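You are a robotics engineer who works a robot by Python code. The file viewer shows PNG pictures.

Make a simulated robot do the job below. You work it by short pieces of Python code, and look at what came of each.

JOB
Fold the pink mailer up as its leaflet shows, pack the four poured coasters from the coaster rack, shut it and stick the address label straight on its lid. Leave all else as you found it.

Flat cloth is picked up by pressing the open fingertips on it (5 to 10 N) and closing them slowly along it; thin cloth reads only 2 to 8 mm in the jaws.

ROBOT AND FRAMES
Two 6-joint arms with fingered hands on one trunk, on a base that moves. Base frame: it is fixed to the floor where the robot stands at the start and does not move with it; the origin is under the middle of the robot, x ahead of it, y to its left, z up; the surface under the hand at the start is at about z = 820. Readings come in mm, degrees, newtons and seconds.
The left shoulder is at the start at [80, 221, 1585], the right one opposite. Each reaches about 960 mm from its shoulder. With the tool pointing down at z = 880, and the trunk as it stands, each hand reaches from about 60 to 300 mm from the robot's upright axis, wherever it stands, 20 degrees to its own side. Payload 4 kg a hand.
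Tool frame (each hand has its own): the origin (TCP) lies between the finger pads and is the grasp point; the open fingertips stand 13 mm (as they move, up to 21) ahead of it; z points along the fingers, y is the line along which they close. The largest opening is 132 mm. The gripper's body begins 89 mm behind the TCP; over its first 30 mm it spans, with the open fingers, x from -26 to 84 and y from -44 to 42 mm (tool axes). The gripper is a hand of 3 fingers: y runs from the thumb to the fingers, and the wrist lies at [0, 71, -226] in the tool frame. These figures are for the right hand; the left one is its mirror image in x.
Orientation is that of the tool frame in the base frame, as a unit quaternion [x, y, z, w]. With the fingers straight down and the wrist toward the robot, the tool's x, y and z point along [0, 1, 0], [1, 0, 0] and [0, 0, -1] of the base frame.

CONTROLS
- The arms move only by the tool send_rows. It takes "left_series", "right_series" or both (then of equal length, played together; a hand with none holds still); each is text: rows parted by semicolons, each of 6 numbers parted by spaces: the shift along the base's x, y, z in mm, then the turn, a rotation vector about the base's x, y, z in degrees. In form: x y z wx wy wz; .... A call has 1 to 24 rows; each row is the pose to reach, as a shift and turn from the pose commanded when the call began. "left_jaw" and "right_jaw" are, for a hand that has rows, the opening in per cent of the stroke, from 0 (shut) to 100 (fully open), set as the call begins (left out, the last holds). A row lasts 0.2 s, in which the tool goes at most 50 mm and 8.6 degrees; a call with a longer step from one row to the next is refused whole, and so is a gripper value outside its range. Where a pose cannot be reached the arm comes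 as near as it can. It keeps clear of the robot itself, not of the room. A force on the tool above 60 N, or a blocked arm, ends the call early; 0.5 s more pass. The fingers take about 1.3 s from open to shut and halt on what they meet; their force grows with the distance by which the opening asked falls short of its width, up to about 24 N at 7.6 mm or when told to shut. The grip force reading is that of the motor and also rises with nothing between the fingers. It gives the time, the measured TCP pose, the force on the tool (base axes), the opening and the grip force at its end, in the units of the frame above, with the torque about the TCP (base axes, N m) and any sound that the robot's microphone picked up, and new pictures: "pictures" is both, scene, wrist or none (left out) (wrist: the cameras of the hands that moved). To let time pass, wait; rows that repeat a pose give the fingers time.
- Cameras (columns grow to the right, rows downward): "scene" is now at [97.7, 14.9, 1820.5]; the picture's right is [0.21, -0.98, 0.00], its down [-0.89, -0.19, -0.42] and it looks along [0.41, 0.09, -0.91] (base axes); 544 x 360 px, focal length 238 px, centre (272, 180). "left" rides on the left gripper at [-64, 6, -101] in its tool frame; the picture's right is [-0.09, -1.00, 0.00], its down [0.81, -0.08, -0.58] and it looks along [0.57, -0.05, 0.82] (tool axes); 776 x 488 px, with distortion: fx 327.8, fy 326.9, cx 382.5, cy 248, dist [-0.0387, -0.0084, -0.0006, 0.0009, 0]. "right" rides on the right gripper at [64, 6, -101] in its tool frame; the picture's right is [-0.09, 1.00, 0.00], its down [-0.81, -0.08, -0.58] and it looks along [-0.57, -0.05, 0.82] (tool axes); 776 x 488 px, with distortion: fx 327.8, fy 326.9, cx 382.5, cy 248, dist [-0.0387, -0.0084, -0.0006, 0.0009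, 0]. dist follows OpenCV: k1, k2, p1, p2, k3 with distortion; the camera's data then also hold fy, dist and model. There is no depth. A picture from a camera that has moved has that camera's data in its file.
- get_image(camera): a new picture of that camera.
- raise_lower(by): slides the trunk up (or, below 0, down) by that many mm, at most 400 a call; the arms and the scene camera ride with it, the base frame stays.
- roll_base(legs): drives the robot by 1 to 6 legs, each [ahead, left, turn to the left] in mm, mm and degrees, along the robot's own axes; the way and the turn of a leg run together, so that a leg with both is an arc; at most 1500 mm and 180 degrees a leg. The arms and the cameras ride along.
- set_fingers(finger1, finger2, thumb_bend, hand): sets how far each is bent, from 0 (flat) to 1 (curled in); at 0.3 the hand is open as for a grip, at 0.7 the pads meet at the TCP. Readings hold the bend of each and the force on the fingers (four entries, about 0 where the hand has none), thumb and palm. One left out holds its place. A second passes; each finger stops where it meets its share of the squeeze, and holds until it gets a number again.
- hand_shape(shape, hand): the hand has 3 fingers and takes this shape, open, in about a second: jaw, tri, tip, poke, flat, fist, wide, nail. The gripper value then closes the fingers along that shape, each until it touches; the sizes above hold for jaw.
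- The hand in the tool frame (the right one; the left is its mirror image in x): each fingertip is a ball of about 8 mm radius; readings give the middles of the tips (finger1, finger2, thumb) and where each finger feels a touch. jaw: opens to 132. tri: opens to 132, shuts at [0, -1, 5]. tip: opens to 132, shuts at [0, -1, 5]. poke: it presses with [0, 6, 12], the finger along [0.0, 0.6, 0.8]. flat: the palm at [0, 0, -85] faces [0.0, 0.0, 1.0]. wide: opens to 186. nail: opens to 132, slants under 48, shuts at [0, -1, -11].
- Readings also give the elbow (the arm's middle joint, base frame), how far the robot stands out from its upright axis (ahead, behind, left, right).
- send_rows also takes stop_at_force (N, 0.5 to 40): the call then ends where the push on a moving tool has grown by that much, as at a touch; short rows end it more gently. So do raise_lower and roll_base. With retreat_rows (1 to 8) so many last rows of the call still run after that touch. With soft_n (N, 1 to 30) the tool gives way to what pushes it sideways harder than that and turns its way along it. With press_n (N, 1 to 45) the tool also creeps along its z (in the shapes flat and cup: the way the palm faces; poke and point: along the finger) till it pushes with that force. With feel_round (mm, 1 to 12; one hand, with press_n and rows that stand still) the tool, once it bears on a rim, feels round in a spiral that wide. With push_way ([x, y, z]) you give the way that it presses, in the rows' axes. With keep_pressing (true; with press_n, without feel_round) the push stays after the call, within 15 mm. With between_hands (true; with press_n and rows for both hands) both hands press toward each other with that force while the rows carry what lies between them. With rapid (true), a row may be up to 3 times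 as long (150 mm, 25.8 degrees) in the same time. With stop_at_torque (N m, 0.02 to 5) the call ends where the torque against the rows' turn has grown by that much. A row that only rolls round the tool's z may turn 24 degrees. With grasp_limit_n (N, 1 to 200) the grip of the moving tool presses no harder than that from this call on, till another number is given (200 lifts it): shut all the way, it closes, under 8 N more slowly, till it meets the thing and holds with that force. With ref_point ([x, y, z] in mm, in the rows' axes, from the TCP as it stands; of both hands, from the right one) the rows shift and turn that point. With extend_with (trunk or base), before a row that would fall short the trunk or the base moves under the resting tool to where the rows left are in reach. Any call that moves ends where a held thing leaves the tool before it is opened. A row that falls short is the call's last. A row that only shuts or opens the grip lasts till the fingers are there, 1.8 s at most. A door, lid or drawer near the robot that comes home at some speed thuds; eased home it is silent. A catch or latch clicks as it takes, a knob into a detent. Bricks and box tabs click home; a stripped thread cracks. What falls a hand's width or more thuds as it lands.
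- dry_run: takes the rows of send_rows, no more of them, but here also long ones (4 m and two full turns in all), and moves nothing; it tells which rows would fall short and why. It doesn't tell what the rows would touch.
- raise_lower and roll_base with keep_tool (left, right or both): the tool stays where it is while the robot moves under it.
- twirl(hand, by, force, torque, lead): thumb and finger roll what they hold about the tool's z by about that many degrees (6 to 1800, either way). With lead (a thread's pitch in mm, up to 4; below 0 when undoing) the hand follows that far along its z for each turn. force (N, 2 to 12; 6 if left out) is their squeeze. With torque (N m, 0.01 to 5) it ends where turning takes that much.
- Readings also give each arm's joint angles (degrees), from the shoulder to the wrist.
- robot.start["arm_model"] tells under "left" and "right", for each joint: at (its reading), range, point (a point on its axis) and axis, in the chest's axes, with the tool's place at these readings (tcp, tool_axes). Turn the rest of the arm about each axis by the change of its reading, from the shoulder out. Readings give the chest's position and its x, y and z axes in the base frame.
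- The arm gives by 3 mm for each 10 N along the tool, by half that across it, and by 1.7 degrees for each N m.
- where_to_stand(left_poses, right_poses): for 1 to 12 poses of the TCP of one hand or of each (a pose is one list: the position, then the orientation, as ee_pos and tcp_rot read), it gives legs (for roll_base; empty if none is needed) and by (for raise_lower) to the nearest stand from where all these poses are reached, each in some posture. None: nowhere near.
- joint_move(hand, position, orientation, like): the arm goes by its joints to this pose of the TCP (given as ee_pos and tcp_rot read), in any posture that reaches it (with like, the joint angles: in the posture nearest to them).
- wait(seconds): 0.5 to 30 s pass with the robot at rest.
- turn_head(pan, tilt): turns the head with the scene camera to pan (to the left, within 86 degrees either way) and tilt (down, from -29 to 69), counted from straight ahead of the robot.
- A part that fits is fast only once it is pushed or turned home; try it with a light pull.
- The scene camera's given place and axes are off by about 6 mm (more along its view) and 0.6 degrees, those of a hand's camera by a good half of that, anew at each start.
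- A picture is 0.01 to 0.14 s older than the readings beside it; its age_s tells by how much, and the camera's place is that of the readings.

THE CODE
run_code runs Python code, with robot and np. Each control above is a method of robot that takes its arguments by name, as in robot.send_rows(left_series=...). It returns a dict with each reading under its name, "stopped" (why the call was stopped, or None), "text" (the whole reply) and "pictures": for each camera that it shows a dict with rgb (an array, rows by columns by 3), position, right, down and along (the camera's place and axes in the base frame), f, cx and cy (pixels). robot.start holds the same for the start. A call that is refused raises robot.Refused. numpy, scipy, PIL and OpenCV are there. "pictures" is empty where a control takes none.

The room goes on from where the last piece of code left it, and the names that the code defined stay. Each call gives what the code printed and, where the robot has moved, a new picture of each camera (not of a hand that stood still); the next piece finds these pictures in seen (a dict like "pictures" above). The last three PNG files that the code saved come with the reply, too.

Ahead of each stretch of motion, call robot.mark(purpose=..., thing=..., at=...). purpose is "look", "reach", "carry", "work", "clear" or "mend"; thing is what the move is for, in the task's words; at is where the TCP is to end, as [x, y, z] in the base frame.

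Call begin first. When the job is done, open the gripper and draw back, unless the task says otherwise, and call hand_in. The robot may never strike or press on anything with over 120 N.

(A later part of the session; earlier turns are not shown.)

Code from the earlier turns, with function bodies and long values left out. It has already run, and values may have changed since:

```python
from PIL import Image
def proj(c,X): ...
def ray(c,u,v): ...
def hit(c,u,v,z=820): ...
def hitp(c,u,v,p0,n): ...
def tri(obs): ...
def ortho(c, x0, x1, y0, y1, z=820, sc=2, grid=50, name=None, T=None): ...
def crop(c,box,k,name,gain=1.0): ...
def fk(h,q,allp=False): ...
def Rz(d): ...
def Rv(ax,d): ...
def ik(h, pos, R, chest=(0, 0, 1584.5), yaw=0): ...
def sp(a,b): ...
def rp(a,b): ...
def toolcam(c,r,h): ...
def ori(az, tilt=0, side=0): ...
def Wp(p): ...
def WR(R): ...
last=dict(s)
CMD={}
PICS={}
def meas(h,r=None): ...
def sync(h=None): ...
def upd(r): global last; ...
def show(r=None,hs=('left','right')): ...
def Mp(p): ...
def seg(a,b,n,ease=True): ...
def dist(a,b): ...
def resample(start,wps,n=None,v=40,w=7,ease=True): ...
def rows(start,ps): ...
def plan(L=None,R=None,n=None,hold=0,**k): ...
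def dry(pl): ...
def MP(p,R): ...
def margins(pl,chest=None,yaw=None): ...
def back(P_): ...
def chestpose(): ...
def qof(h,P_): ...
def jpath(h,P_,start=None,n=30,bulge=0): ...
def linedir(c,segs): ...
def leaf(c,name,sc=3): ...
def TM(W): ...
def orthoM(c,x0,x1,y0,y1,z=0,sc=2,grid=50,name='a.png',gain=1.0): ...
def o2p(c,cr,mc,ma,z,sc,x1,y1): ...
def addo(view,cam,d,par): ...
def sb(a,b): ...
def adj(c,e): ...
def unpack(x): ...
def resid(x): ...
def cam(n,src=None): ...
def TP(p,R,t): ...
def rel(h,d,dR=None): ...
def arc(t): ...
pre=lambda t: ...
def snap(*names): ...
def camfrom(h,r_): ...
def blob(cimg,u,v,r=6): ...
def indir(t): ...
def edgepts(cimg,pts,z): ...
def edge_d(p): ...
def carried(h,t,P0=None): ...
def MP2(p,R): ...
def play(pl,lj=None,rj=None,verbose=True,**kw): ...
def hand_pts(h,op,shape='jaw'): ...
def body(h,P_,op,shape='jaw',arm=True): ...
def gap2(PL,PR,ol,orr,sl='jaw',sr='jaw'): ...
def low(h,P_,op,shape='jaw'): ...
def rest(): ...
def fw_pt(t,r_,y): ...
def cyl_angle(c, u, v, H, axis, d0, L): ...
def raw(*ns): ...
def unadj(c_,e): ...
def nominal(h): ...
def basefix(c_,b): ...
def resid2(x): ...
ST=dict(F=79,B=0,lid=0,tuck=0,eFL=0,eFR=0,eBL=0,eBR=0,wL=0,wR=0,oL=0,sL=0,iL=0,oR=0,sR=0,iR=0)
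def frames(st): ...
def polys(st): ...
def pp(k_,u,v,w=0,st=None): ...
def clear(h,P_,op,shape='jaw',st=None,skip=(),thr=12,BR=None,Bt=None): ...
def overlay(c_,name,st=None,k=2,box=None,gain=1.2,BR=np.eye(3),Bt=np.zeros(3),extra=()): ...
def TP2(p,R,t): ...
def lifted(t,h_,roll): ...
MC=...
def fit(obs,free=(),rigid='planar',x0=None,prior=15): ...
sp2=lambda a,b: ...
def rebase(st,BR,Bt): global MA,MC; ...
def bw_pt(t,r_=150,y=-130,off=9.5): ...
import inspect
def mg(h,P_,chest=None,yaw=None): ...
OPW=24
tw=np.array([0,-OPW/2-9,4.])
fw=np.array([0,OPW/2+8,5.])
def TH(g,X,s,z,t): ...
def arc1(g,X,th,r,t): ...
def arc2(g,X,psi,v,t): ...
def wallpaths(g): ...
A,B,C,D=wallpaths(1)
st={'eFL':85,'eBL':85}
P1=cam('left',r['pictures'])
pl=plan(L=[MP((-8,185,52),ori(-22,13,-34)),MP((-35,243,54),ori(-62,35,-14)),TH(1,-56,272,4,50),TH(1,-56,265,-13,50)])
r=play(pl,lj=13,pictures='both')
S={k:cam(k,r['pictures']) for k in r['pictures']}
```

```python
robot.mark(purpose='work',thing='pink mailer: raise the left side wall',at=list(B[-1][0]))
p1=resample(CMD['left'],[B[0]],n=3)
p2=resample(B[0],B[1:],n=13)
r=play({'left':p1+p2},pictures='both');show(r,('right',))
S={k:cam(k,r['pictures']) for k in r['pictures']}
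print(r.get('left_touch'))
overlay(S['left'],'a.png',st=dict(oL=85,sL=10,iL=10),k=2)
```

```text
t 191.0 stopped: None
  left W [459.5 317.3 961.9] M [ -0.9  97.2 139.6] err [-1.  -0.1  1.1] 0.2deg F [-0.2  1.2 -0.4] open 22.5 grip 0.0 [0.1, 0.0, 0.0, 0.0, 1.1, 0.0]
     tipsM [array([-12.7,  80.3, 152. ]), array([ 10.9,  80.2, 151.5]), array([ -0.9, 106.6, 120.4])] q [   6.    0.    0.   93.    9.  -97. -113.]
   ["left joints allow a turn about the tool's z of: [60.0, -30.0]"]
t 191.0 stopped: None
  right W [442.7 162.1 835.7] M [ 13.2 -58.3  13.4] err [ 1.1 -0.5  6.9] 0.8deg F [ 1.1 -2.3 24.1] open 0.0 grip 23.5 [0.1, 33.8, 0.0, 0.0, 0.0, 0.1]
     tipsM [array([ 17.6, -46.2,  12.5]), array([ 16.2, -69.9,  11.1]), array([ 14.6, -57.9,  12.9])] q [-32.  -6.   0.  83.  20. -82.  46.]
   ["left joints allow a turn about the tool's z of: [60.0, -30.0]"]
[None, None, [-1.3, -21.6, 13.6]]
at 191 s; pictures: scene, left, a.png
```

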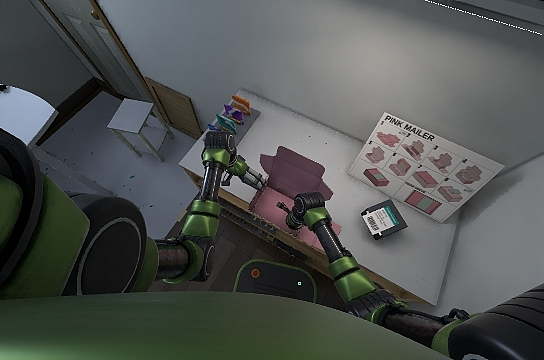

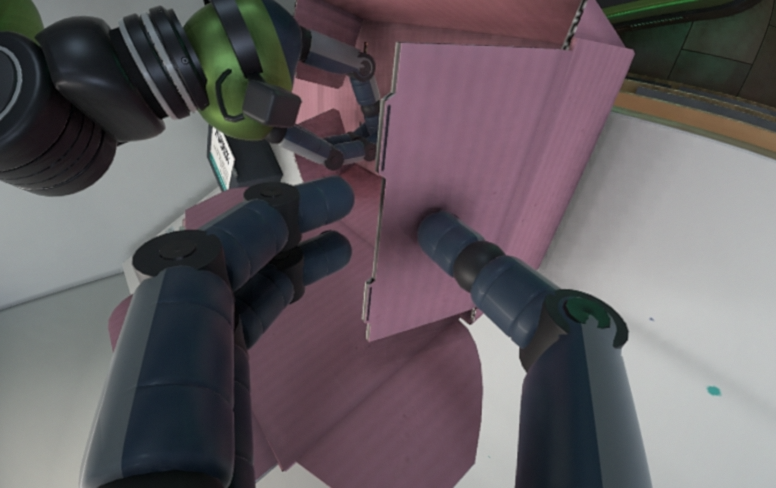

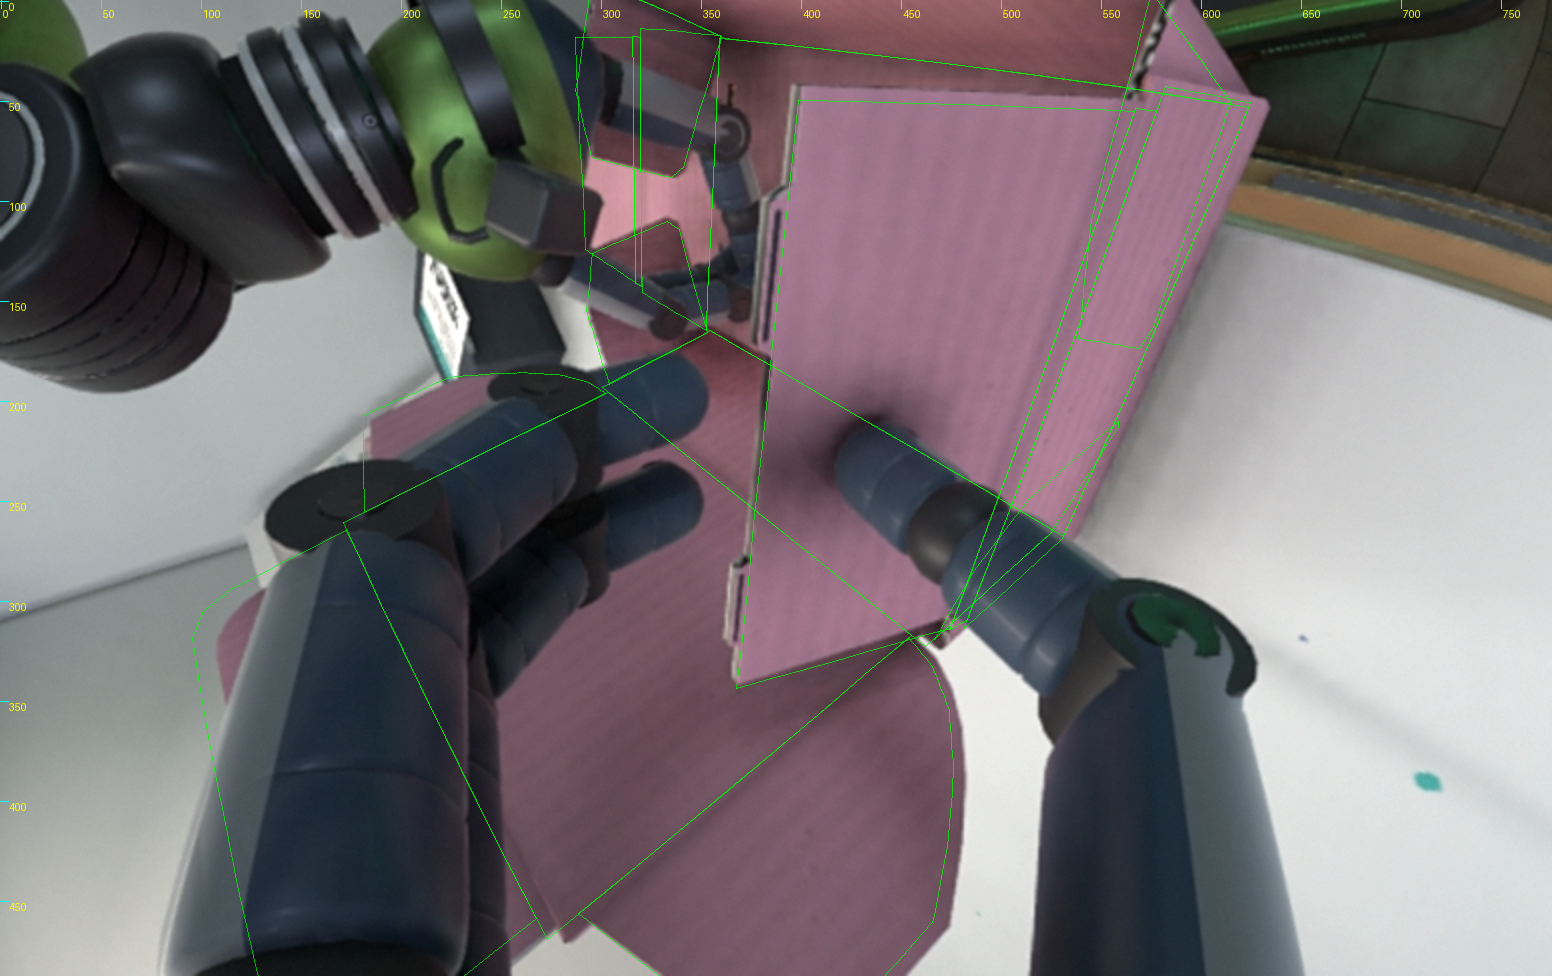

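```python
robot.mark(purpose='work',thing='pink mailer: roll the left inner wall over',at=list(C[-1][0]))
pl=plan(L=C,n=11)
r=play(pl,pictures='both');show(r,('right',))
S={k:cam(k,r['pictures']) for k in r['pictures']}
print(r.get('left_touch'))
overlay(S['left'],'a.png',st=dict(oL=90,sL=45,iL=32),k=2)
```

```text
t 193.8 stopped: None
  left W [456.8 295.1 918.1] M [ 0.8 74.9 95.8] err [0.8 0.2 3.9] 0.5deg F [-0.3 -0.8  9. ] open 23.8 grip 0.1 [0.1, 2.1, 0.0, 0.0, 6.8, 0.0]
     tipsM [array([-11. ,  54. ,  96.5]), array([13. , 53.4, 96.9]), array([ 1.1, 94.8, 85.4])] q [-18.  -5.   0.  97. -24. -92. -90.]
   ["left joints allow a turn about the tool's z of: [70.0, -40.0]"]
t 193.8 stopped: None
  right W [442.8 162.1 835.6] M [ 13.3 -58.3  13.3] err [ 1.2 -0.5  6.8] 0.9deg F [ 0.1 -3.2 25.4] open 0.0 grip 23.6 [0.1, 35.7, 0.1, 0.0, 0.0, 0.1]
     tipsM [array([ 17.7, -46.2,  12.4]), array([ 16.3, -69.9,  11. ]), array([ 14.7, -57.9,  12.8])] q [-32.  -5.   0.  83.  20. -82.  46.]
   ["left joints allow a turn about the tool's z of: [70.0, -40.0]"]
[None, [9.9, 20.0, 14.8], [-2.3, -23.5, 14.4]]
at 194 s; pictures: scene, left, a.png
```

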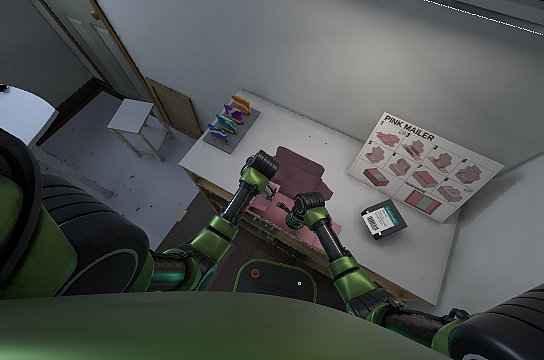

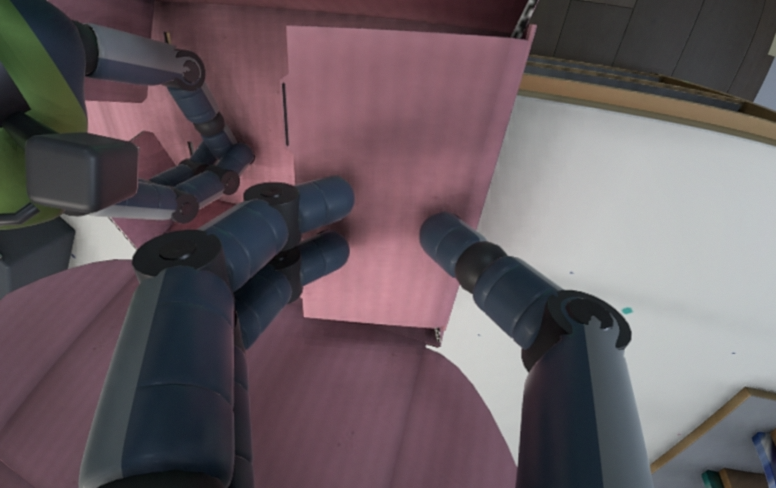

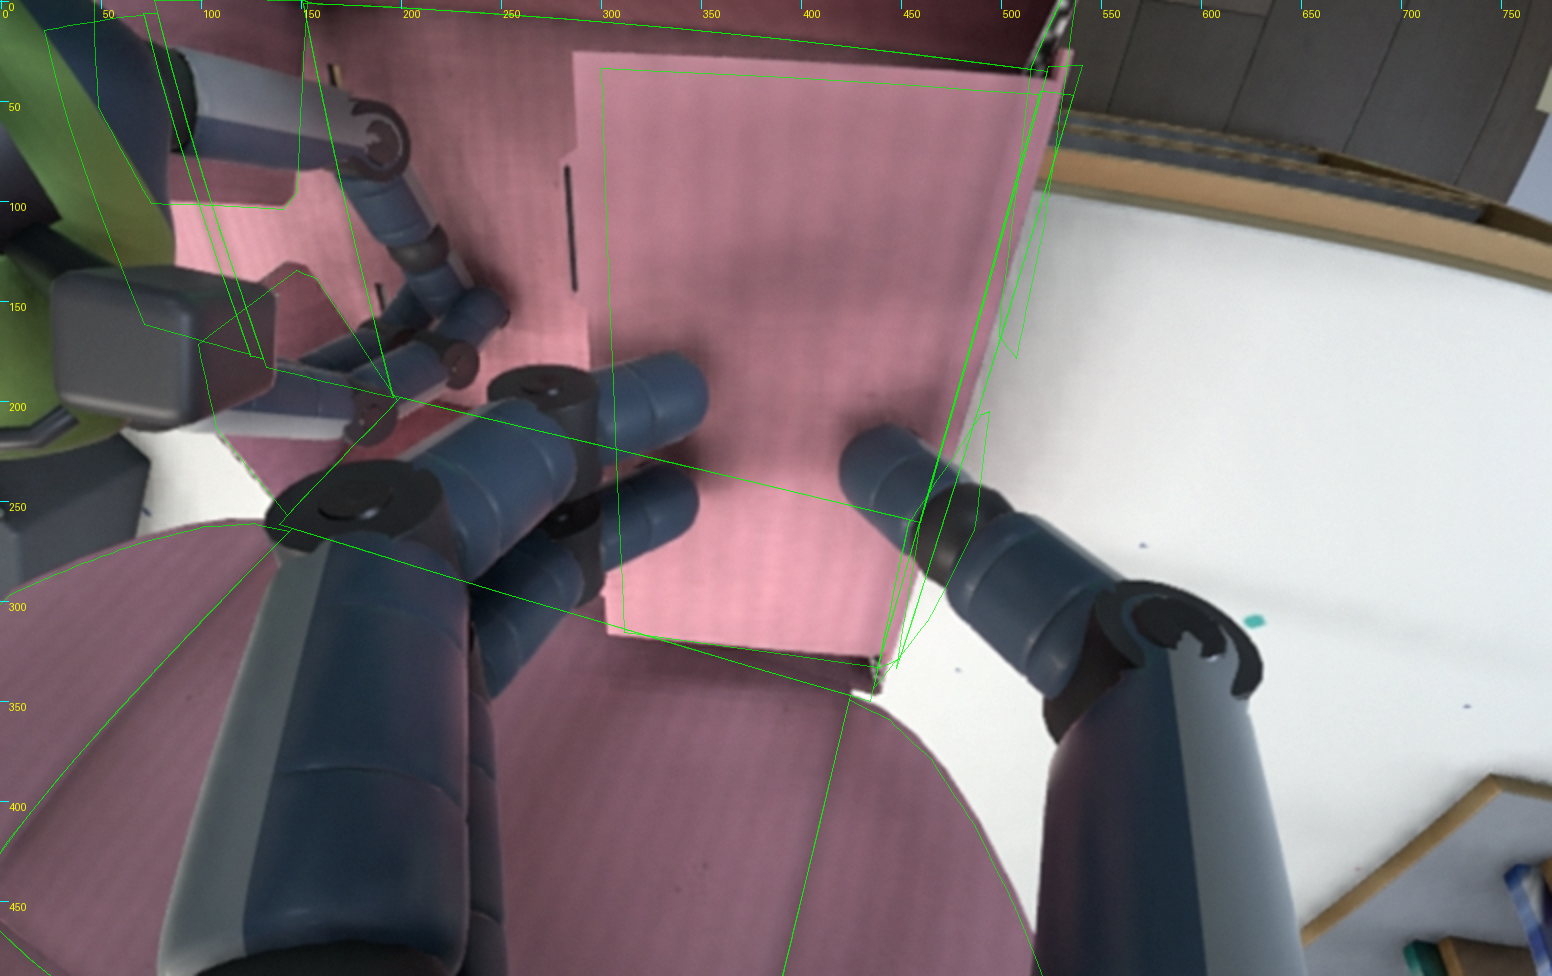

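```python
print(last['left_bend'],last['left_fingertips'])
def FG(g,X,s,z,t): return TP((X,g*s,z),ori(-90*g,t),fw)
pl=plan(L=[FG(1,0,56,90,0)],n=4);margins(pl)
r=play(pl);print(r.get('left_touch'))
if not r['stopped']:
    r=upd(robot.set_fingers(thumb_bend=0.45,hand='left'));show(r,('left',));print(r['left_bend'],r['left_fingertips'],r.get('left_touch'))
```

```text
[0.63, 0.62, 0.63] [[-11.8, 20.3, 5.0], [12.2, 20.9, 5.0], [0.2, -22.0, 4.5]]
left [22, 21, 19, 18]
t 195.2 stopped: None
  left W [456.  295.1 918.2] M [-0.  74.7 95.9] err [-0.3 -1.2  0.9] 0.6deg F [ 1.1 -0.1  2.4] open 25.5 grip 0.0 [2.4, 0.3, 0.0, 0.0, 0.0, 0.1]
     tipsM [array([-11.8,  54.5,  90.9]), array([11.8, 54.9, 91.5]), array([ 0.3, 96.7, 91.3])] q [-28.  -4.   0.  94. -39. -97. -82.]
   ["left joints allow a turn about the tool's z of: [80.0, -30.0]"]
[[-13.5, 19.3, 14.0], None, None]
t 196.1 stopped: None
  left W [456.  295.1 918.3] M [-0.  74.7 96. ] err [-0.3 -1.2  1. ] 0.6deg F [ 1.  -0.7  3.2] open 56.2 grip 1.3 [2.9, 0.0, 0.0, 0.1, 0.0, 0.1]
     tipsM [array([-11.8,  54.5,  91. ]), array([11.8, 54.9, 91.6]), array([  0. , 124.8,  91.9])] q [-28.  -4.   0.  94. -39. -97. -82.]
[0.63, 0.63, 0.45] [[-11.8, 20.3, 5.0], [11.8, 19.8, 4.6], [-0.2, -50.1, 3.8]] [[-14.6, 19.2, 15.0], None, None]
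at 196 s; pictures: scene, left
```

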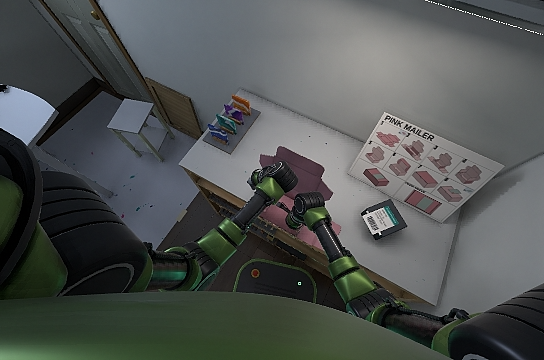

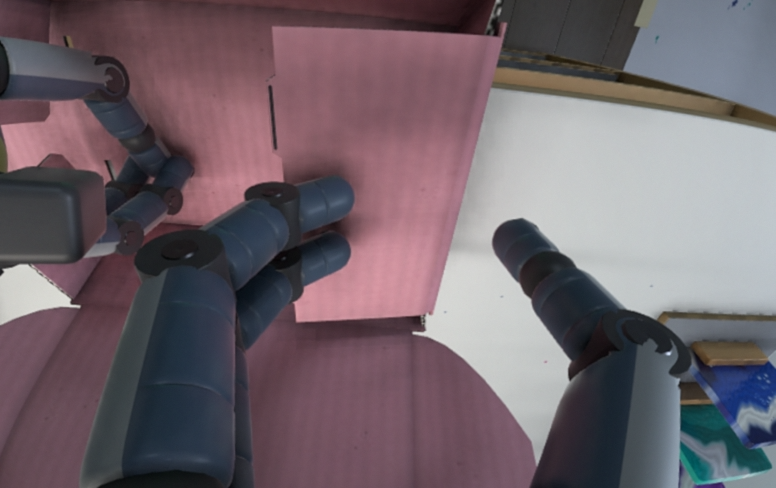

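```python
robot.mark(purpose='work',thing='pink mailer: fold the left inner wall down',at=list(FG(1,0,53,44,11)[0]))
pl=plan(L=[FG(1,0,55,82,12),FG(1,0,54,68,17),FG(1,0,53,44,11)],n=8);margins(pl)
print([gap2(a,meas('right'),24,0)[0] for a in pl['left']])
r=play(pl,pictures='both');print(r.get('left_touch'))
S={k:cam(k,r['pictures']) for k in r['pictures']}
overlay(S['left'],'a.png',st=dict(oL=88,sL=70,iL=65),k=2)
```

```text
left [19, 20, 22, 23, 26, 28, 28, 29]
[16, 17, 19, 22, 23, 23, 22, 22]
t 198.2 stopped: None
  left W [455.5 291.9 878.4] M [ 0.1 71.5 56.1] err [-0.3 -2.1 11. ] 1.4deg F [-1.3 -1.5 25.2] open 57.6 grip 11.5 [14.8, 8.6, 0.1, 0.0, 0.1, 0.1]
     tipsM [array([-11.7,  49. ,  56.4]), array([12. , 49.7, 56.8]), array([  0.1, 119.6,  41.7])] q [-21.  -4.   0.  89. -28. -87. -85.]
   ["left joints allow a turn about the tool's z of: [70.0, -60.0]"]
[[-13.0, 21.1, 13.6], [10.2, 19.9, 12.7], None]
at 198 s; pictures: scene, left, a.png
```

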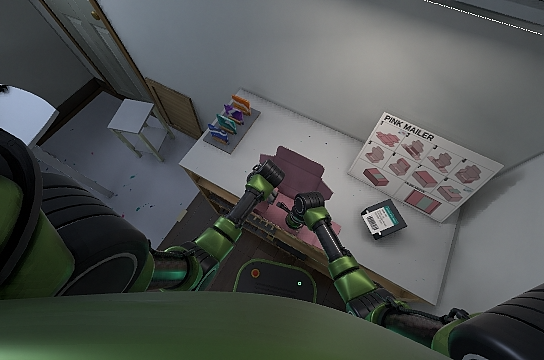

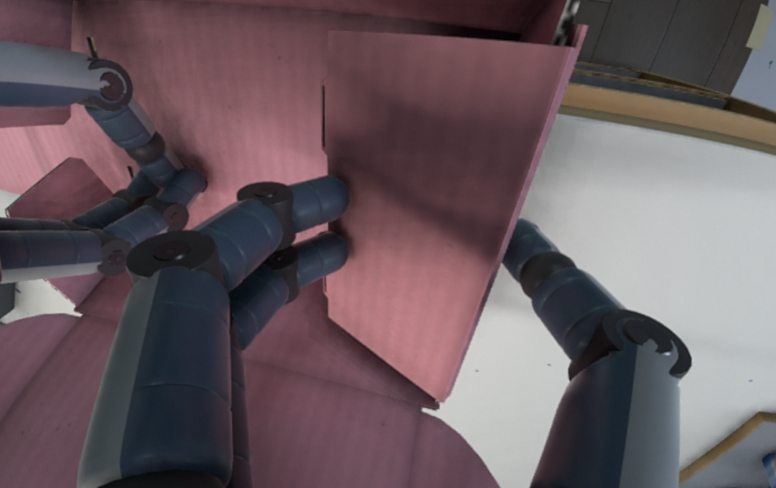

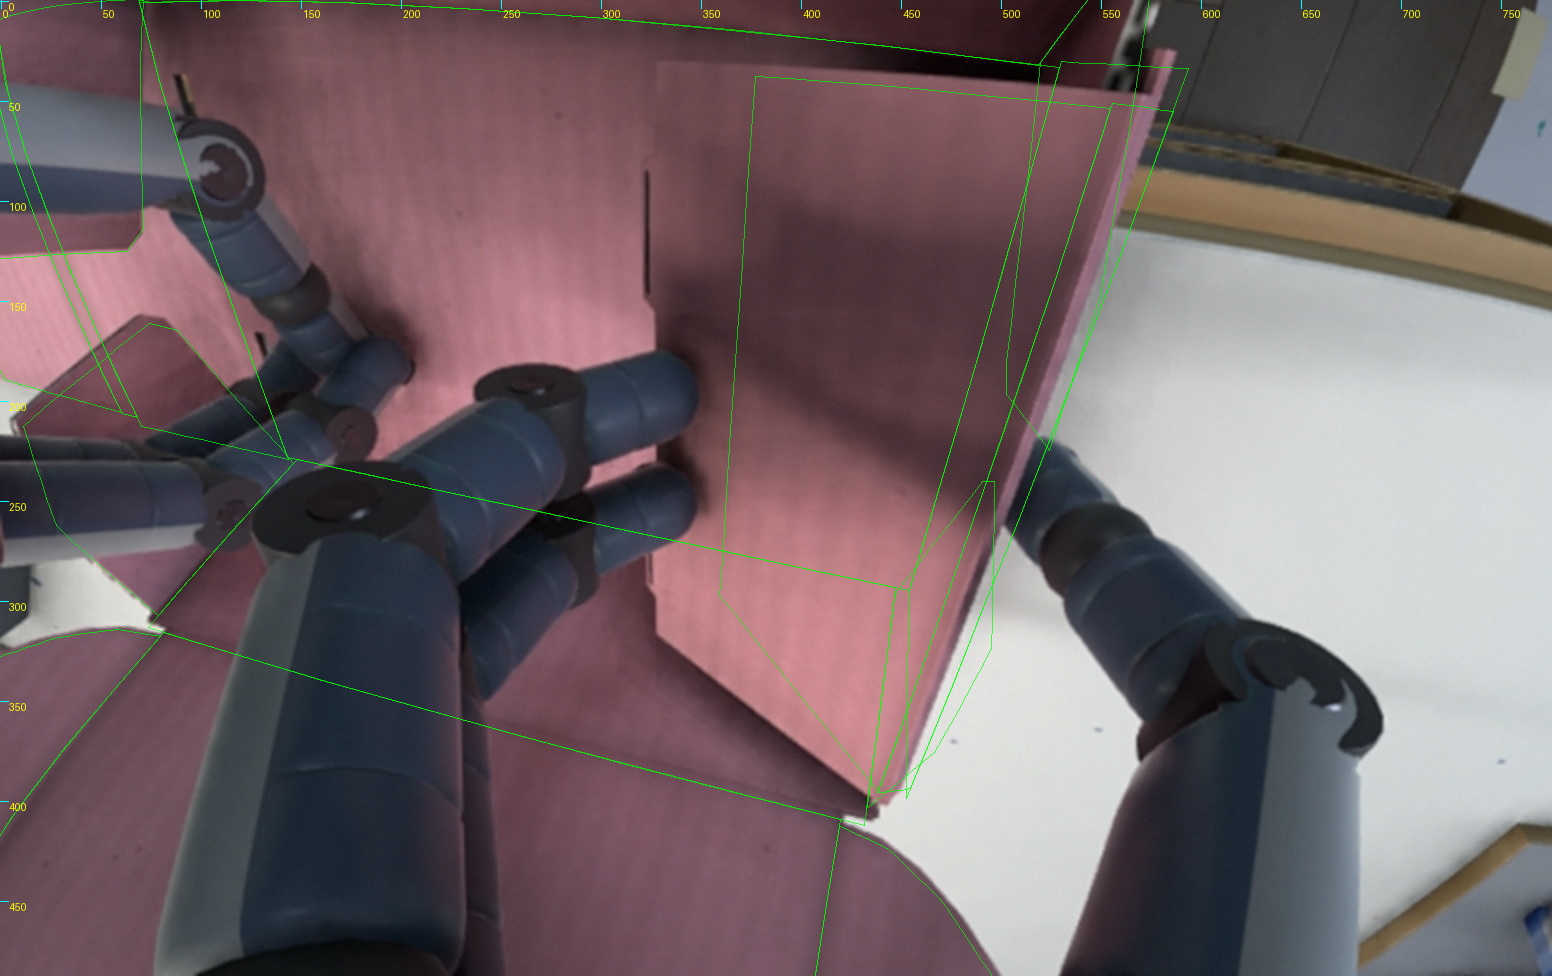

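```python
S=snap('left','right','scene')
crop(S['left'],(500,0,620,100),10,'a.png',1.3)
crop(S['left'],(380,330,500,440),10,'b.png',1.3)
overlay(S['scene'],'c.png',k=6,box=(220,130,350,250),st=dict(oL=90,sL=30,iL=80))
PICS['jam']=S
```

```text
at 198 s; pictures: a.png, b.png, c.png
```

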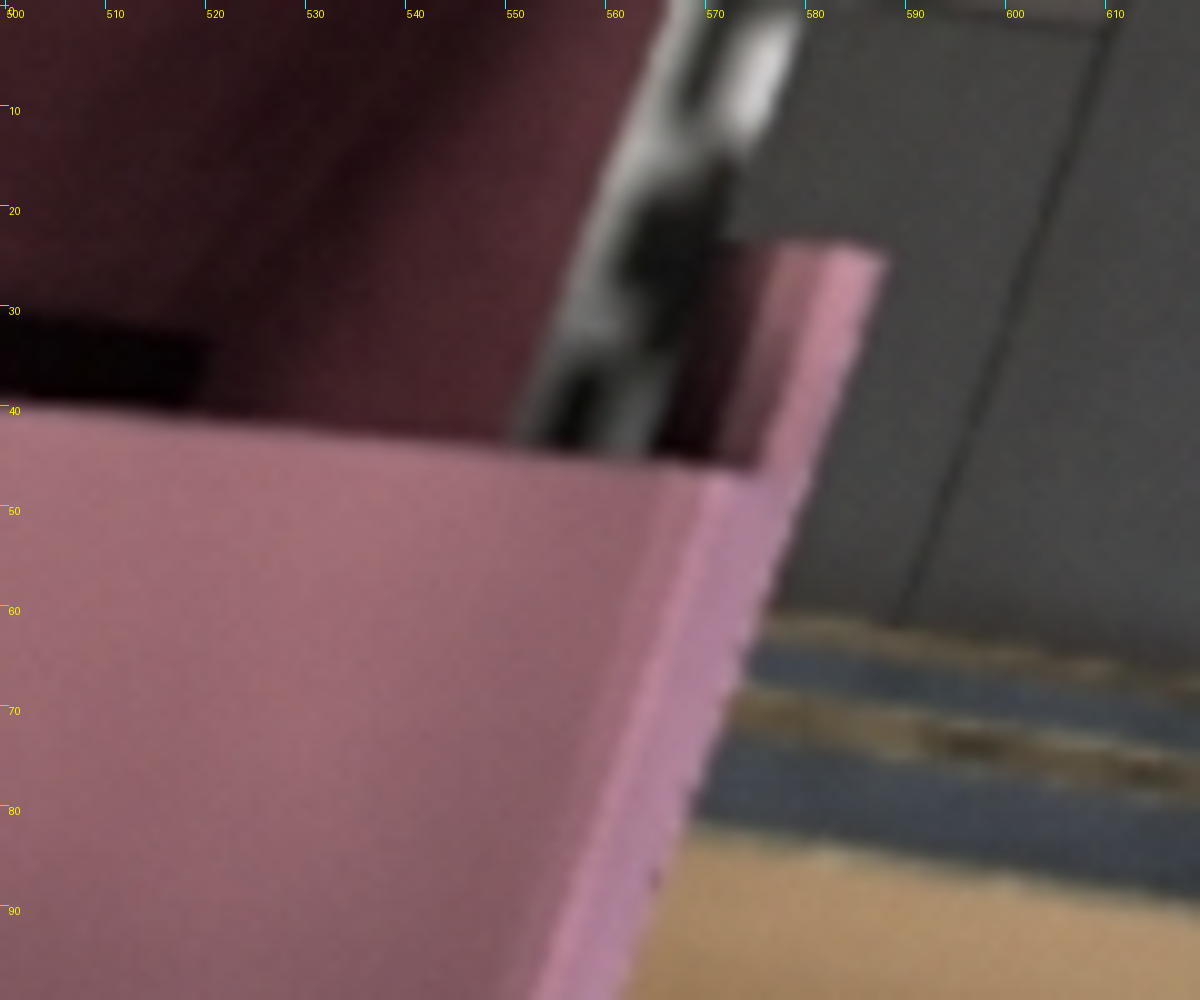

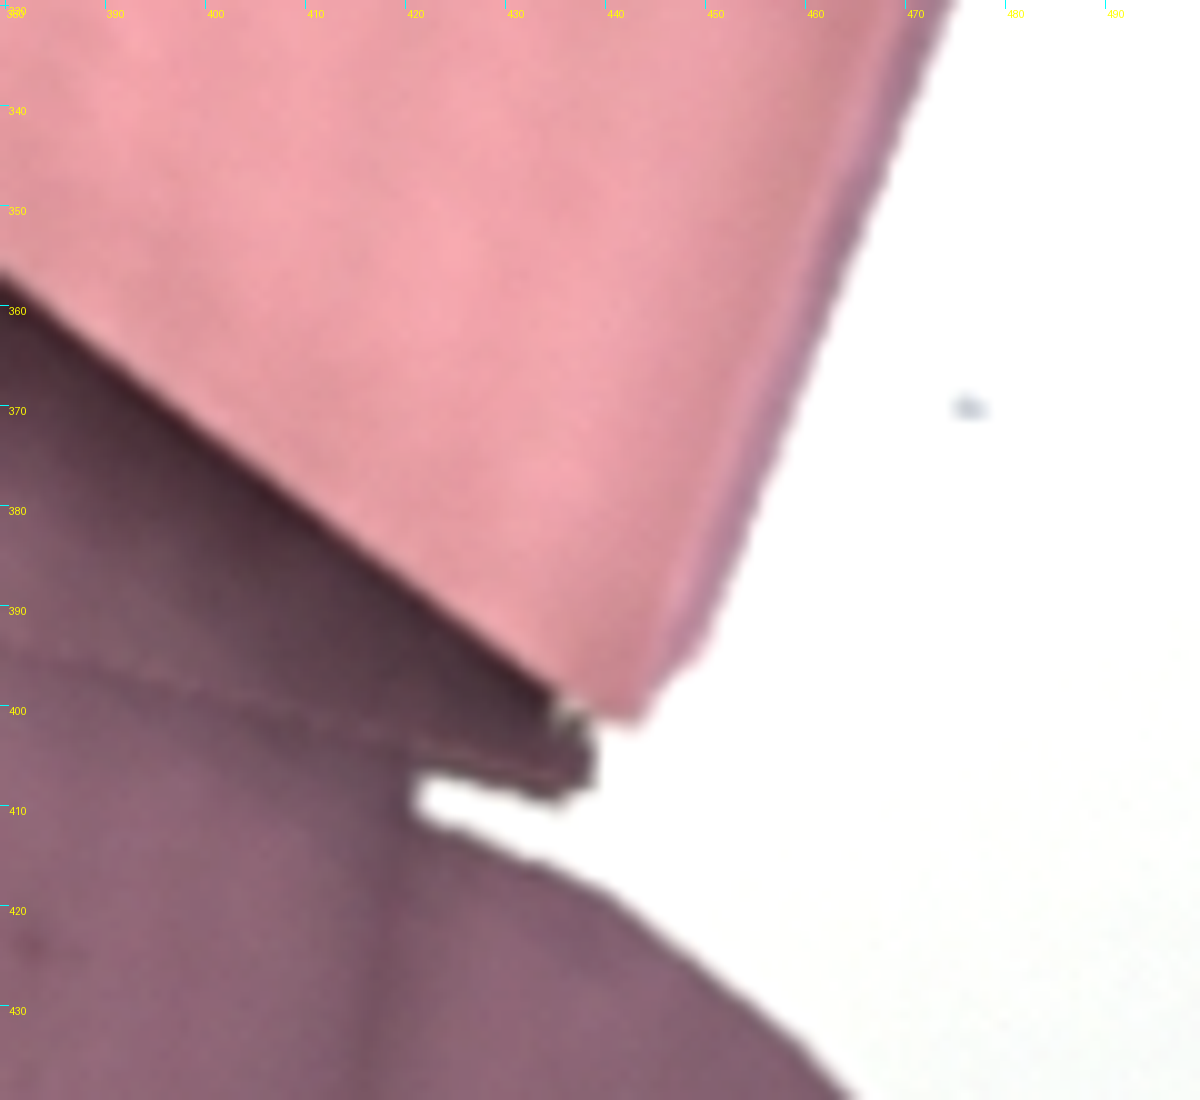

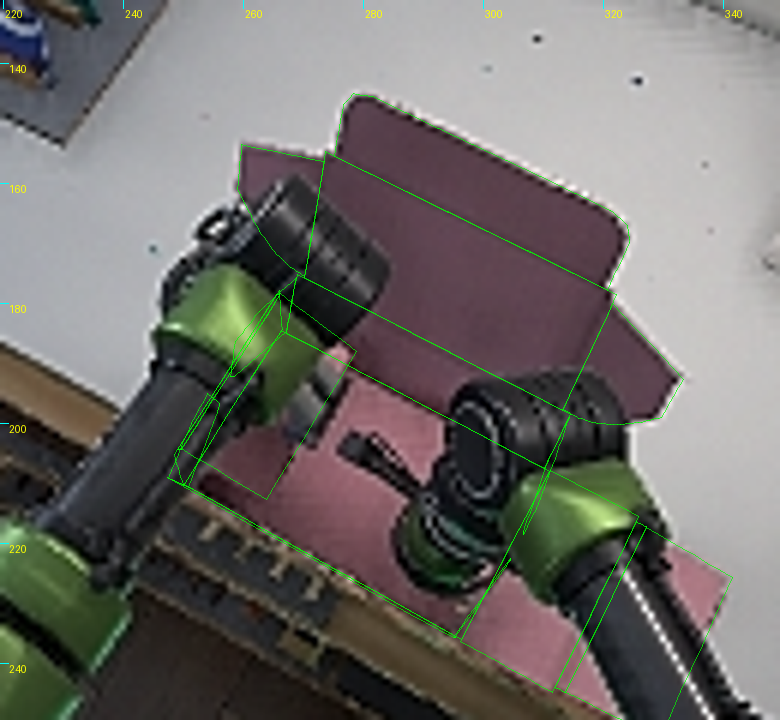

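```python
c=S['left']
obs=[(c,'oL',(-68.5,68,-1),(588,25)),(c,'sL',(-64.5,7.5,-1),(571,46.5)),(c,'iL',(-61,65.5,-1),(328,31)),(c,'iL',(61,65.5,-1),(328,316)),(c,'iL',(64,0,-1),(443,402)),(c,'sL',(64.5,0,-1),(450,394))]
ST.update(oL=90,sL=40,iL=70)
st_,BR,Bt=fit(obs,free=('oL','sL','iL'),rigid='planar',prior=60)
fr=frames(st_)
for k_,uv in (('oL',(0,68)),('sL',(0,7.5)),('iL',(0,65.5))): print(k_,pp(k_,*uv,st=st_))
for z in (65,68,71,74,77):
    print(z,[Mp(hit(c,*px,MC[2]+z)).round(1) for px in ((588,25),(580,47),(571,46.5),(443,402),(450,394),(557,44),(573,2),(436,402))])
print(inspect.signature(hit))
overlay(c,'a.png',st=st_,BR=BR,Bt=Bt,k=2)
```

```text
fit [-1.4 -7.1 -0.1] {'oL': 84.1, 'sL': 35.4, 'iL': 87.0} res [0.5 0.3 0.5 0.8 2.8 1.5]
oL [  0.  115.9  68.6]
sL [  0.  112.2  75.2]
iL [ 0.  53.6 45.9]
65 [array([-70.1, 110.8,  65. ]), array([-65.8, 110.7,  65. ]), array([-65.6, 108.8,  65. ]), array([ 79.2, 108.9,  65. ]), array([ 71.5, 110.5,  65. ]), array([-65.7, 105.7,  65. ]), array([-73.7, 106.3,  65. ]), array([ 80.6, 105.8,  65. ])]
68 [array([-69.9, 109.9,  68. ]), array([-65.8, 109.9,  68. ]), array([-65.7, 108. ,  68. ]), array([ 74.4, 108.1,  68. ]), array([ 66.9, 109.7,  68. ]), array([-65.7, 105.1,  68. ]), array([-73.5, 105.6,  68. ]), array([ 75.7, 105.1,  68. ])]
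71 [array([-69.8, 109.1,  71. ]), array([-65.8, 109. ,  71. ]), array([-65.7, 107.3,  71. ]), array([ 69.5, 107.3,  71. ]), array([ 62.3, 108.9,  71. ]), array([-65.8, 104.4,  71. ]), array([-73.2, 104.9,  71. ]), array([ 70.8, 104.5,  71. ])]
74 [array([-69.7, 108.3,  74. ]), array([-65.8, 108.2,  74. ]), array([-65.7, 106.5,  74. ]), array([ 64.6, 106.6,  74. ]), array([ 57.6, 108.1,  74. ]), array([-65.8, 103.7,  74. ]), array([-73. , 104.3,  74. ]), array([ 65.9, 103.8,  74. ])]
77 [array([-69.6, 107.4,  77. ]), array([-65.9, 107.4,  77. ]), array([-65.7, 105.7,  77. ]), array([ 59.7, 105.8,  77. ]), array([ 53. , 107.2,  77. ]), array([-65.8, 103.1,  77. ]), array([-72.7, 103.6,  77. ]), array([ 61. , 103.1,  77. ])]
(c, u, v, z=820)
at 198 s; pictures: a.png
```

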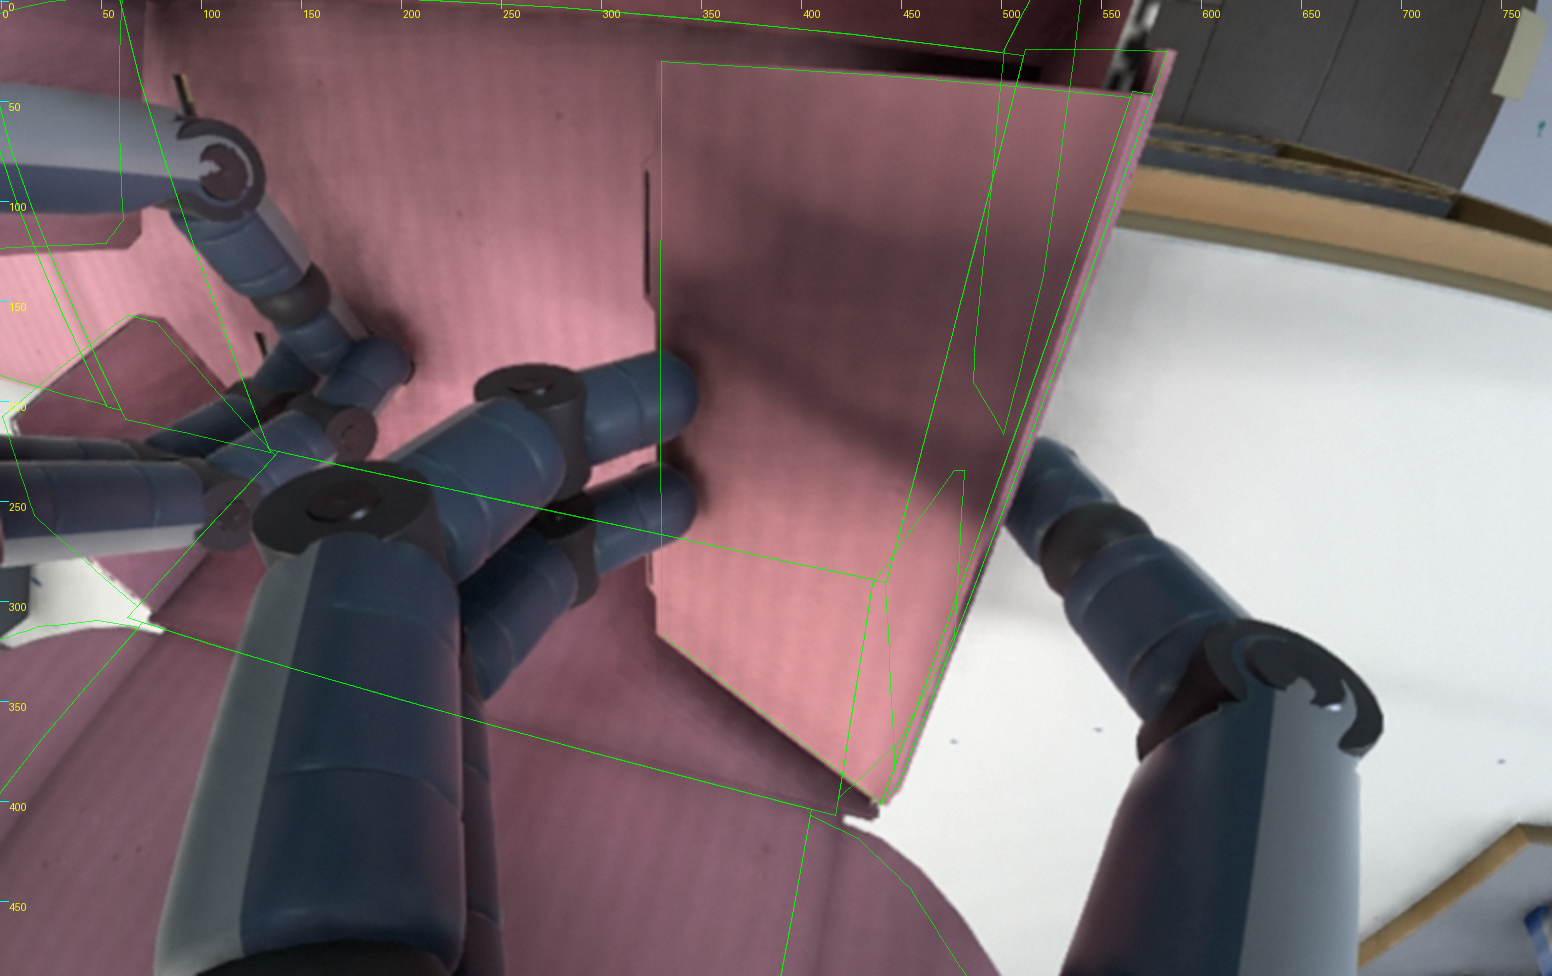

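```python
ST.update(oL=90,sL=28,iL=85,eFL=90,eBL=90)
RS=ori(0,0,55)
for sd in (50,55,60):
    print(sd,[mg('right',MP((0,Y,z),ori(0,0,sd))) for Y,z in ((-170,50),(-140,40),(-104,36))])
for op in (186,170,160,150,146,140):
    for F_ in (75,87):
        print(op,F_,clear('right',MP((-2,-106,37),RS),op,'wide',st=dict(F=F_,B=F_),thr=9))
for Y,z in ((-175,60),(-160,48),(-140,41),(-120,38)):
    print(Y,[clear('right',MP((-2,Y,z),RS),op,'wide',thr=9) for op in (0,60,130,186)])
PL_=FG(1,0,57,72,14)
print(gap2(PL_,MP((12,-70,80),ori(0,25,15)),24,0))
```

```text
50 [1, 6, 11]
55 [1, 6, 11]
60 [0, 5, 10]
186 75 {'B': (3, 'f_dist'), 'eBR': (3, 'f_dist'), 'wR': (3, 'f_mid')}
186 87 {'wR': (6, 'f_mid')}
170 75 {'F': (6, 't_dist'), 'B': (-4, 'f_dist'), 'lid': (8, 'f_dist'), 'eFR': (6, 't_dist'), 'eBR': (-4, 'f_dist'), 'wR': (4, 'f_dist')}
170 87 {'B': (6, 'f_dist'), 'eBR': (6, 'f_dist'), 'wR': (4, 'f_mid')}
160 75 {'F': (2, 't_dist'), 'B': (-8, 'f_dist'), 'lid': (9, 'f_dist'), 'eFR': (2, 't_dist'), 'eBR': (-8, 'f_dist'), 'wR': (6, 'f_dist')}
160 87 {'B': (2, 'f_dist'), 'eBR': (2, 'f_dist'), 'wR': (4, 'f_mid')}
150 75 {'F': (-1, 't_dist'), 'B': (-7, 'f_dist'), 'eFR': (-1, 't_dist'), 'eBR': (-8, 'f_dist'), 'wR': (8, 'f_dist')}
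150 87 {'F': (6, 't_dist'), 'B': (-2, 'f_dist'), 'eFR': (6, 't_dist'), 'eBR': (-2, 'f_dist'), 'wR': (3, 'f_mid')}
146 75 {'F': (-3, 't_dist'), 'B': (-9, 'f_dist'), 'eFR': (-3, 't_dist'), 'eBR': (-7, 'f_dist'), 'wR': (9, 'f_dist')}
146 87 {'F': (4, 't_dist'), 'B': (-4, 'f_dist'), 'eFR': (4, 't_dist'), 'eBR': (-3, 'f_dist'), 'wR': (4, 'f_mid')}
140 75 {'F': (-5, 't_dist'), 'B': (-6, 'f_dist'), 'eFR': (-5, 't_dist'), 'eBR': (-7, 'f_dist')}
140 87 {'F': (2, 't_dist'), 'B': (-6, 'f_dist'), 'eFR': (2, 't_dist'), 'eBR': (-6, 'f_dist'), 'wR': (4, 'f_mid')}
-175 [{}, {}, {}, {}]
-160 [{}, {}, {}, {}]
-140 [{}, {'eBR': (9, 'f_dist')}, {}, {}]
-120 [{'eFR': (-5, 't_dist'), 'eBR': (-5, 'f_dist')}, {'eFR': (-2, 't_dist'), 'eBR': (-7, 'f_dist')}, {'F': (3, 't_dist'), 'B': (0, 'f_dist'), 'eFR': (3, 't_dist'), 'eBR': (-6, 'f_dist')}, {}]
(67, 'f_prox', 'cam')
at 198 s; pictures: none, as the robot has not moved
```

```python
RS=ori(0,0,57)
R1=[MP((12,-60,60),ori(0,25,12)),MP((11,-85,99),ori(0,27,19)),MP((7,-128,96),ori(0,23,33)),MP((3,-158,62),ori(0,13,50))]
R2=[MP((2,-158,46),ori(0,7,54)),MP((2,-138,36),ori(0,2,56)),MP((2,-106,33),RS)]
p1=resample(CMD['right'],R1);p2=resample(R1[-1],R2,n=9)
print(len(p1));margins({'right':p1+p2})
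for a in p1: print(Mp(a[0]).round(),clear('right',a,0,'wide',thr=9),gap2(PL_,a,24,0)[0])
for i,a in enumerate(p2): print(Mp(a[0]).round(),[clear('right',a,op,'wide',thr=9) for op in (min(186,22*i),186)])
for op in (186,160,150,146,140):
    for F_ in (75,87):
        print(op,F_,clear('right',p2[-1],op,'wide',st=dict(F=F_,B=F_),thr=9,skip=('eFR','eBR')))
```

```text
9
right [31, 29, 29, 30, 29, 25, 20, 16, 13, 12, 11, 9, 8, 8, 8, 9, 10, 11]
[ 12. -59.  29.] {} 29
[ 12. -60.  58.] {} 42
[ 11. -78.  89.] {} 81
[ 10. -99.  98.] {} 103
[   8. -120.   97.] {} 132
[   6. -135.   88.] {} 153
[   5. -144.   78.] {} 164
[   4. -152.   69.] {} 174
[   3. -158.   62.] {} 180
[   3. -158.   59.] [{}, {}]
[   3. -158.   55.] [{}, {}]
[   2. -158.   50.] [{}, {}]
[   2. -156.   45.] [{}, {}]
[   2. -146.   40.] [{}, {}]
[   2. -137.   36.] [{}, {}]
[   2. -124.   35.] [{'F': (6, 't_dist'), 'B': (1, 'f_dist'), 'eFR': (5, 't_dist'), 'eBR': (0, 'f_dist')}, {}]
[   2. -114.   34.] [{'F': (1, 't_dist'), 'B': (-1, 'f_dist'), 'eFR': (1, 't_dist'), 'eBR': (-1, 'f_dist')}, {}]
[   2. -106.   33.] [{'F': (7, 't_dist'), 'B': (3, 'f_dist'), 'eFR': (7, 't_dist'), 'eBR': (3, 'f_dist'), 'wR': (7, 'f_mid')}, {'B': (7, 'f_dist'), 'eBR': (7, 'f_dist'), 'wR': (7, 'f_mid')}]
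186 75 {'B': (7, 'f_dist'), 'wR': (7, 'f_mid')}
186 87 {}
160 75 {'F': (0, 't_dist'), 'B': (-3, 'f_dist'), 'wR': (8, 'f_dist')}
160 87 {'F': (7, 't_dist'), 'B': (6, 'f_dist'), 'wR': (9, 'f_mid')}
150 75 {'F': (-3, 't_dist'), 'B': (-7, 'f_dist')}
150 87 {'F': (3, 't_dist'), 'B': (2, 'f_dist'), 'wR': (8, 'f_mid')}
146 75 {'F': (-5, 't_dist'), 'B': (-9, 'f_dist')}
146 87 {'F': (1, 't_dist'), 'B': (0, 'f_dist'), 'wR': (8, 'f_mid')}
140 75 {'F': (-8, 't_dist'), 'B': (-7, 'f_dist')}
140 87 {'F': (-1, 't_dist'), 'B': (-2, 'f_dist'), 'wR': (8, 'f_mid')}
at 198 s; pictures: none, as the robot has not moved
```

```python
robot.mark(purpose='mend',thing='pink mailer: square the front and back walls so the ears sit lower',at=list(R2[-1][0]))
pL=resample(CMD['left'],[PL_],n=4);pL=pL+[pL[-1]]*(len(p1)-4)
r=play({'left':pL,'right':p1},pictures='wrist');print(r.get('left_touch'))
Image.fromarray(r['pictures']['left']['rgb']).save('a.png')
if not r['stopped']:
    p2=resample(CMD['right'],R2,n=10)
    r=play({'right':p2},rj=100,pictures='both');show(r,('left',))
    S={k:cam(k,r['pictures']) for k in r['pictures']}
    overlay(S['right'],'b.png',k=2)
```

```text
t 199.6 stopped: stopped in row 5 (left hand): the held thing left the tool; the commanded pose is now the measured one
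  left W [457.1 297.5 890.1] M [ 0.6 77.3 67.8] err [0. 0. 0.] 0.0deg F [-0.1 -1.   1.5] open 57.3 grip 0.6 [2.2, 0.0, 0.0, 0.1, 0.1, 0.0]
     tipsM [array([-11.2,  55.1,  66.8]), array([12.6, 55.7, 69. ]), array([  0.3, 125. ,  52. ])] q [-19.  -4.   0.  92. -26. -89. -87.]
  right W [437.4 142.1 904.4] M [ 11.9 -78.9  82.1] err [0. 0. 0.] 0.0deg F [ 0.  -0.5 -0.6] open 0.0 grip 23.9 [0.0, 0.0, 0.0, 0.0, 0.0, 0.0]
     tipsM [array([ 16.4, -66.9,  83.1]), array([ 14.8, -89.9,  77.1]), array([ 12.4, -78.7,  81.4])] q [-28. -15.   0. 102.  22. -86.  42.]
   ["left joints allow a turn about the tool's z of: [70.0, -50.0]", "right joints allow a turn about the tool's z of: [100.0, -230.0]", 'stopped in row 5 (left hand): the held thing left the tool; the commanded pose is now the measured one']
[[-10.3, 21.0, 14.6], None, None]
at 200 s; pictures: scene, right, left, a.png
```

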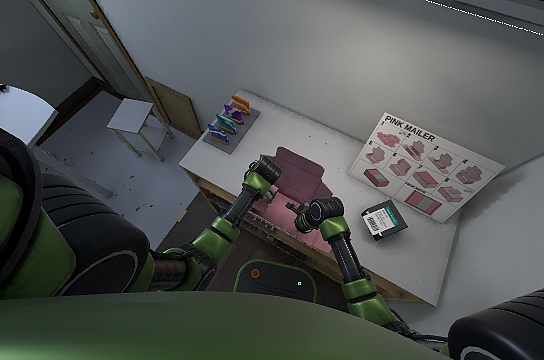

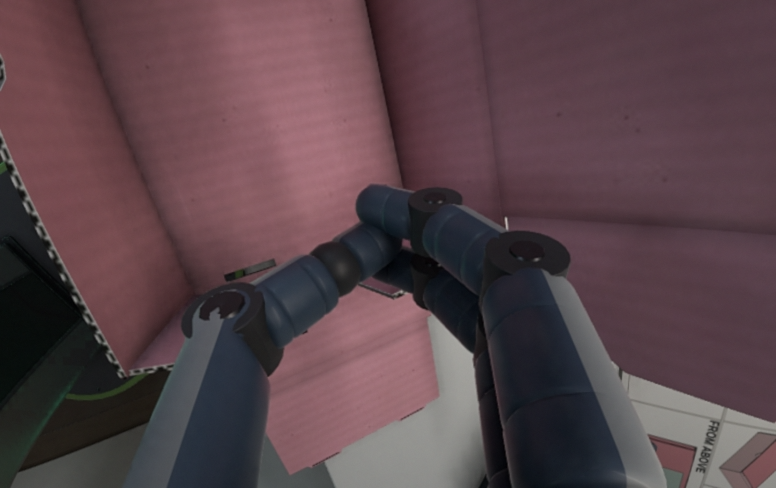

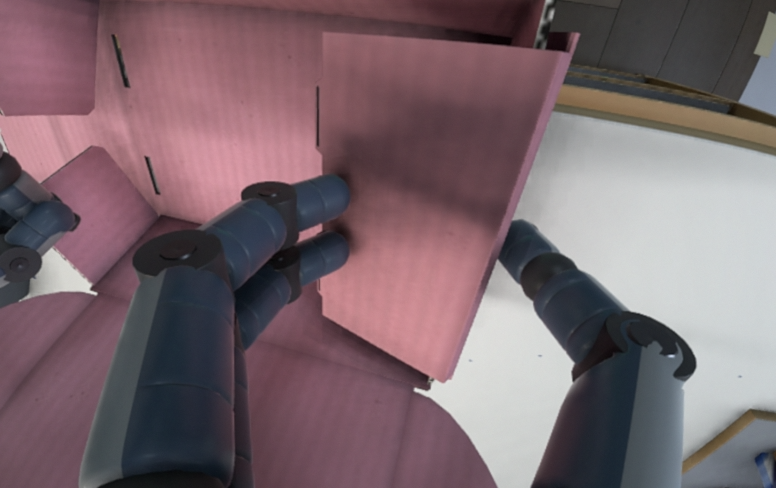

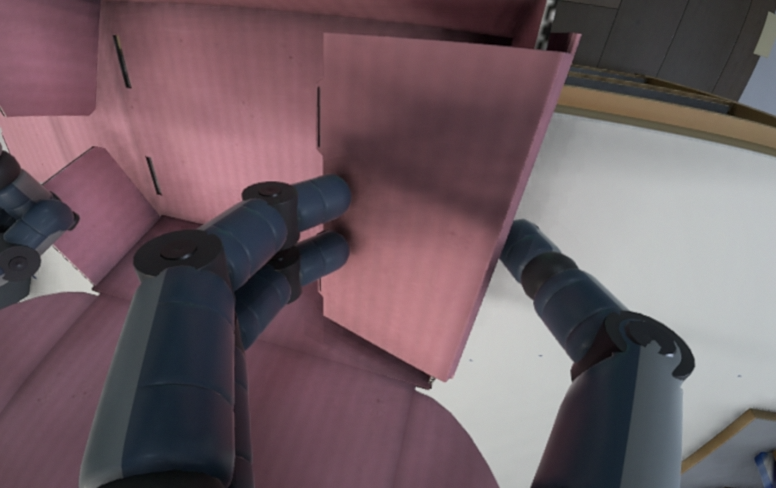

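```python
r=play({'right':resample(CMD['right'],[MP((10,-95,99),ori(0,27,22))]+R1[2:])})
if not r['stopped']:
    p2=resample(CMD['right'],R2,n=10)
    r=play({'right':p2},rj=100,pictures='both');show(r,('left',))
    S={k:cam(k,r['pictures']) for k in r['pictures']}
    overlay(S['right'],'b.png',k=2)
```

```text
t 200.7 stopped: stopped in row 3 (left hand): the held thing left the tool; the commanded pose is now the measured one
  right W [434.2 130.3 913.7] M [ 11.1 -91.1  91.4] err [0. 0. 0.] 0.0deg F [-0.2  0.4 -0.3] open 0.0 grip 23.7 [0.0, 0.1, 0.1, 0.0, 0.0, 0.0]
     tipsM [array([ 15.6, -79.2,  93. ]), array([  14.1, -101.8,   85.9]), array([ 11.6, -90.9,  90.7])] q [-25. -18.   0. 106.  24. -85.  39.]
   ["right joints allow a turn about the tool's z of: [110.0, -240.0]", 'stopped in row 3 (left hand): the held thing left the tool; the commanded pose is now the measured one']
at 201 s; pictures: scene, right
```

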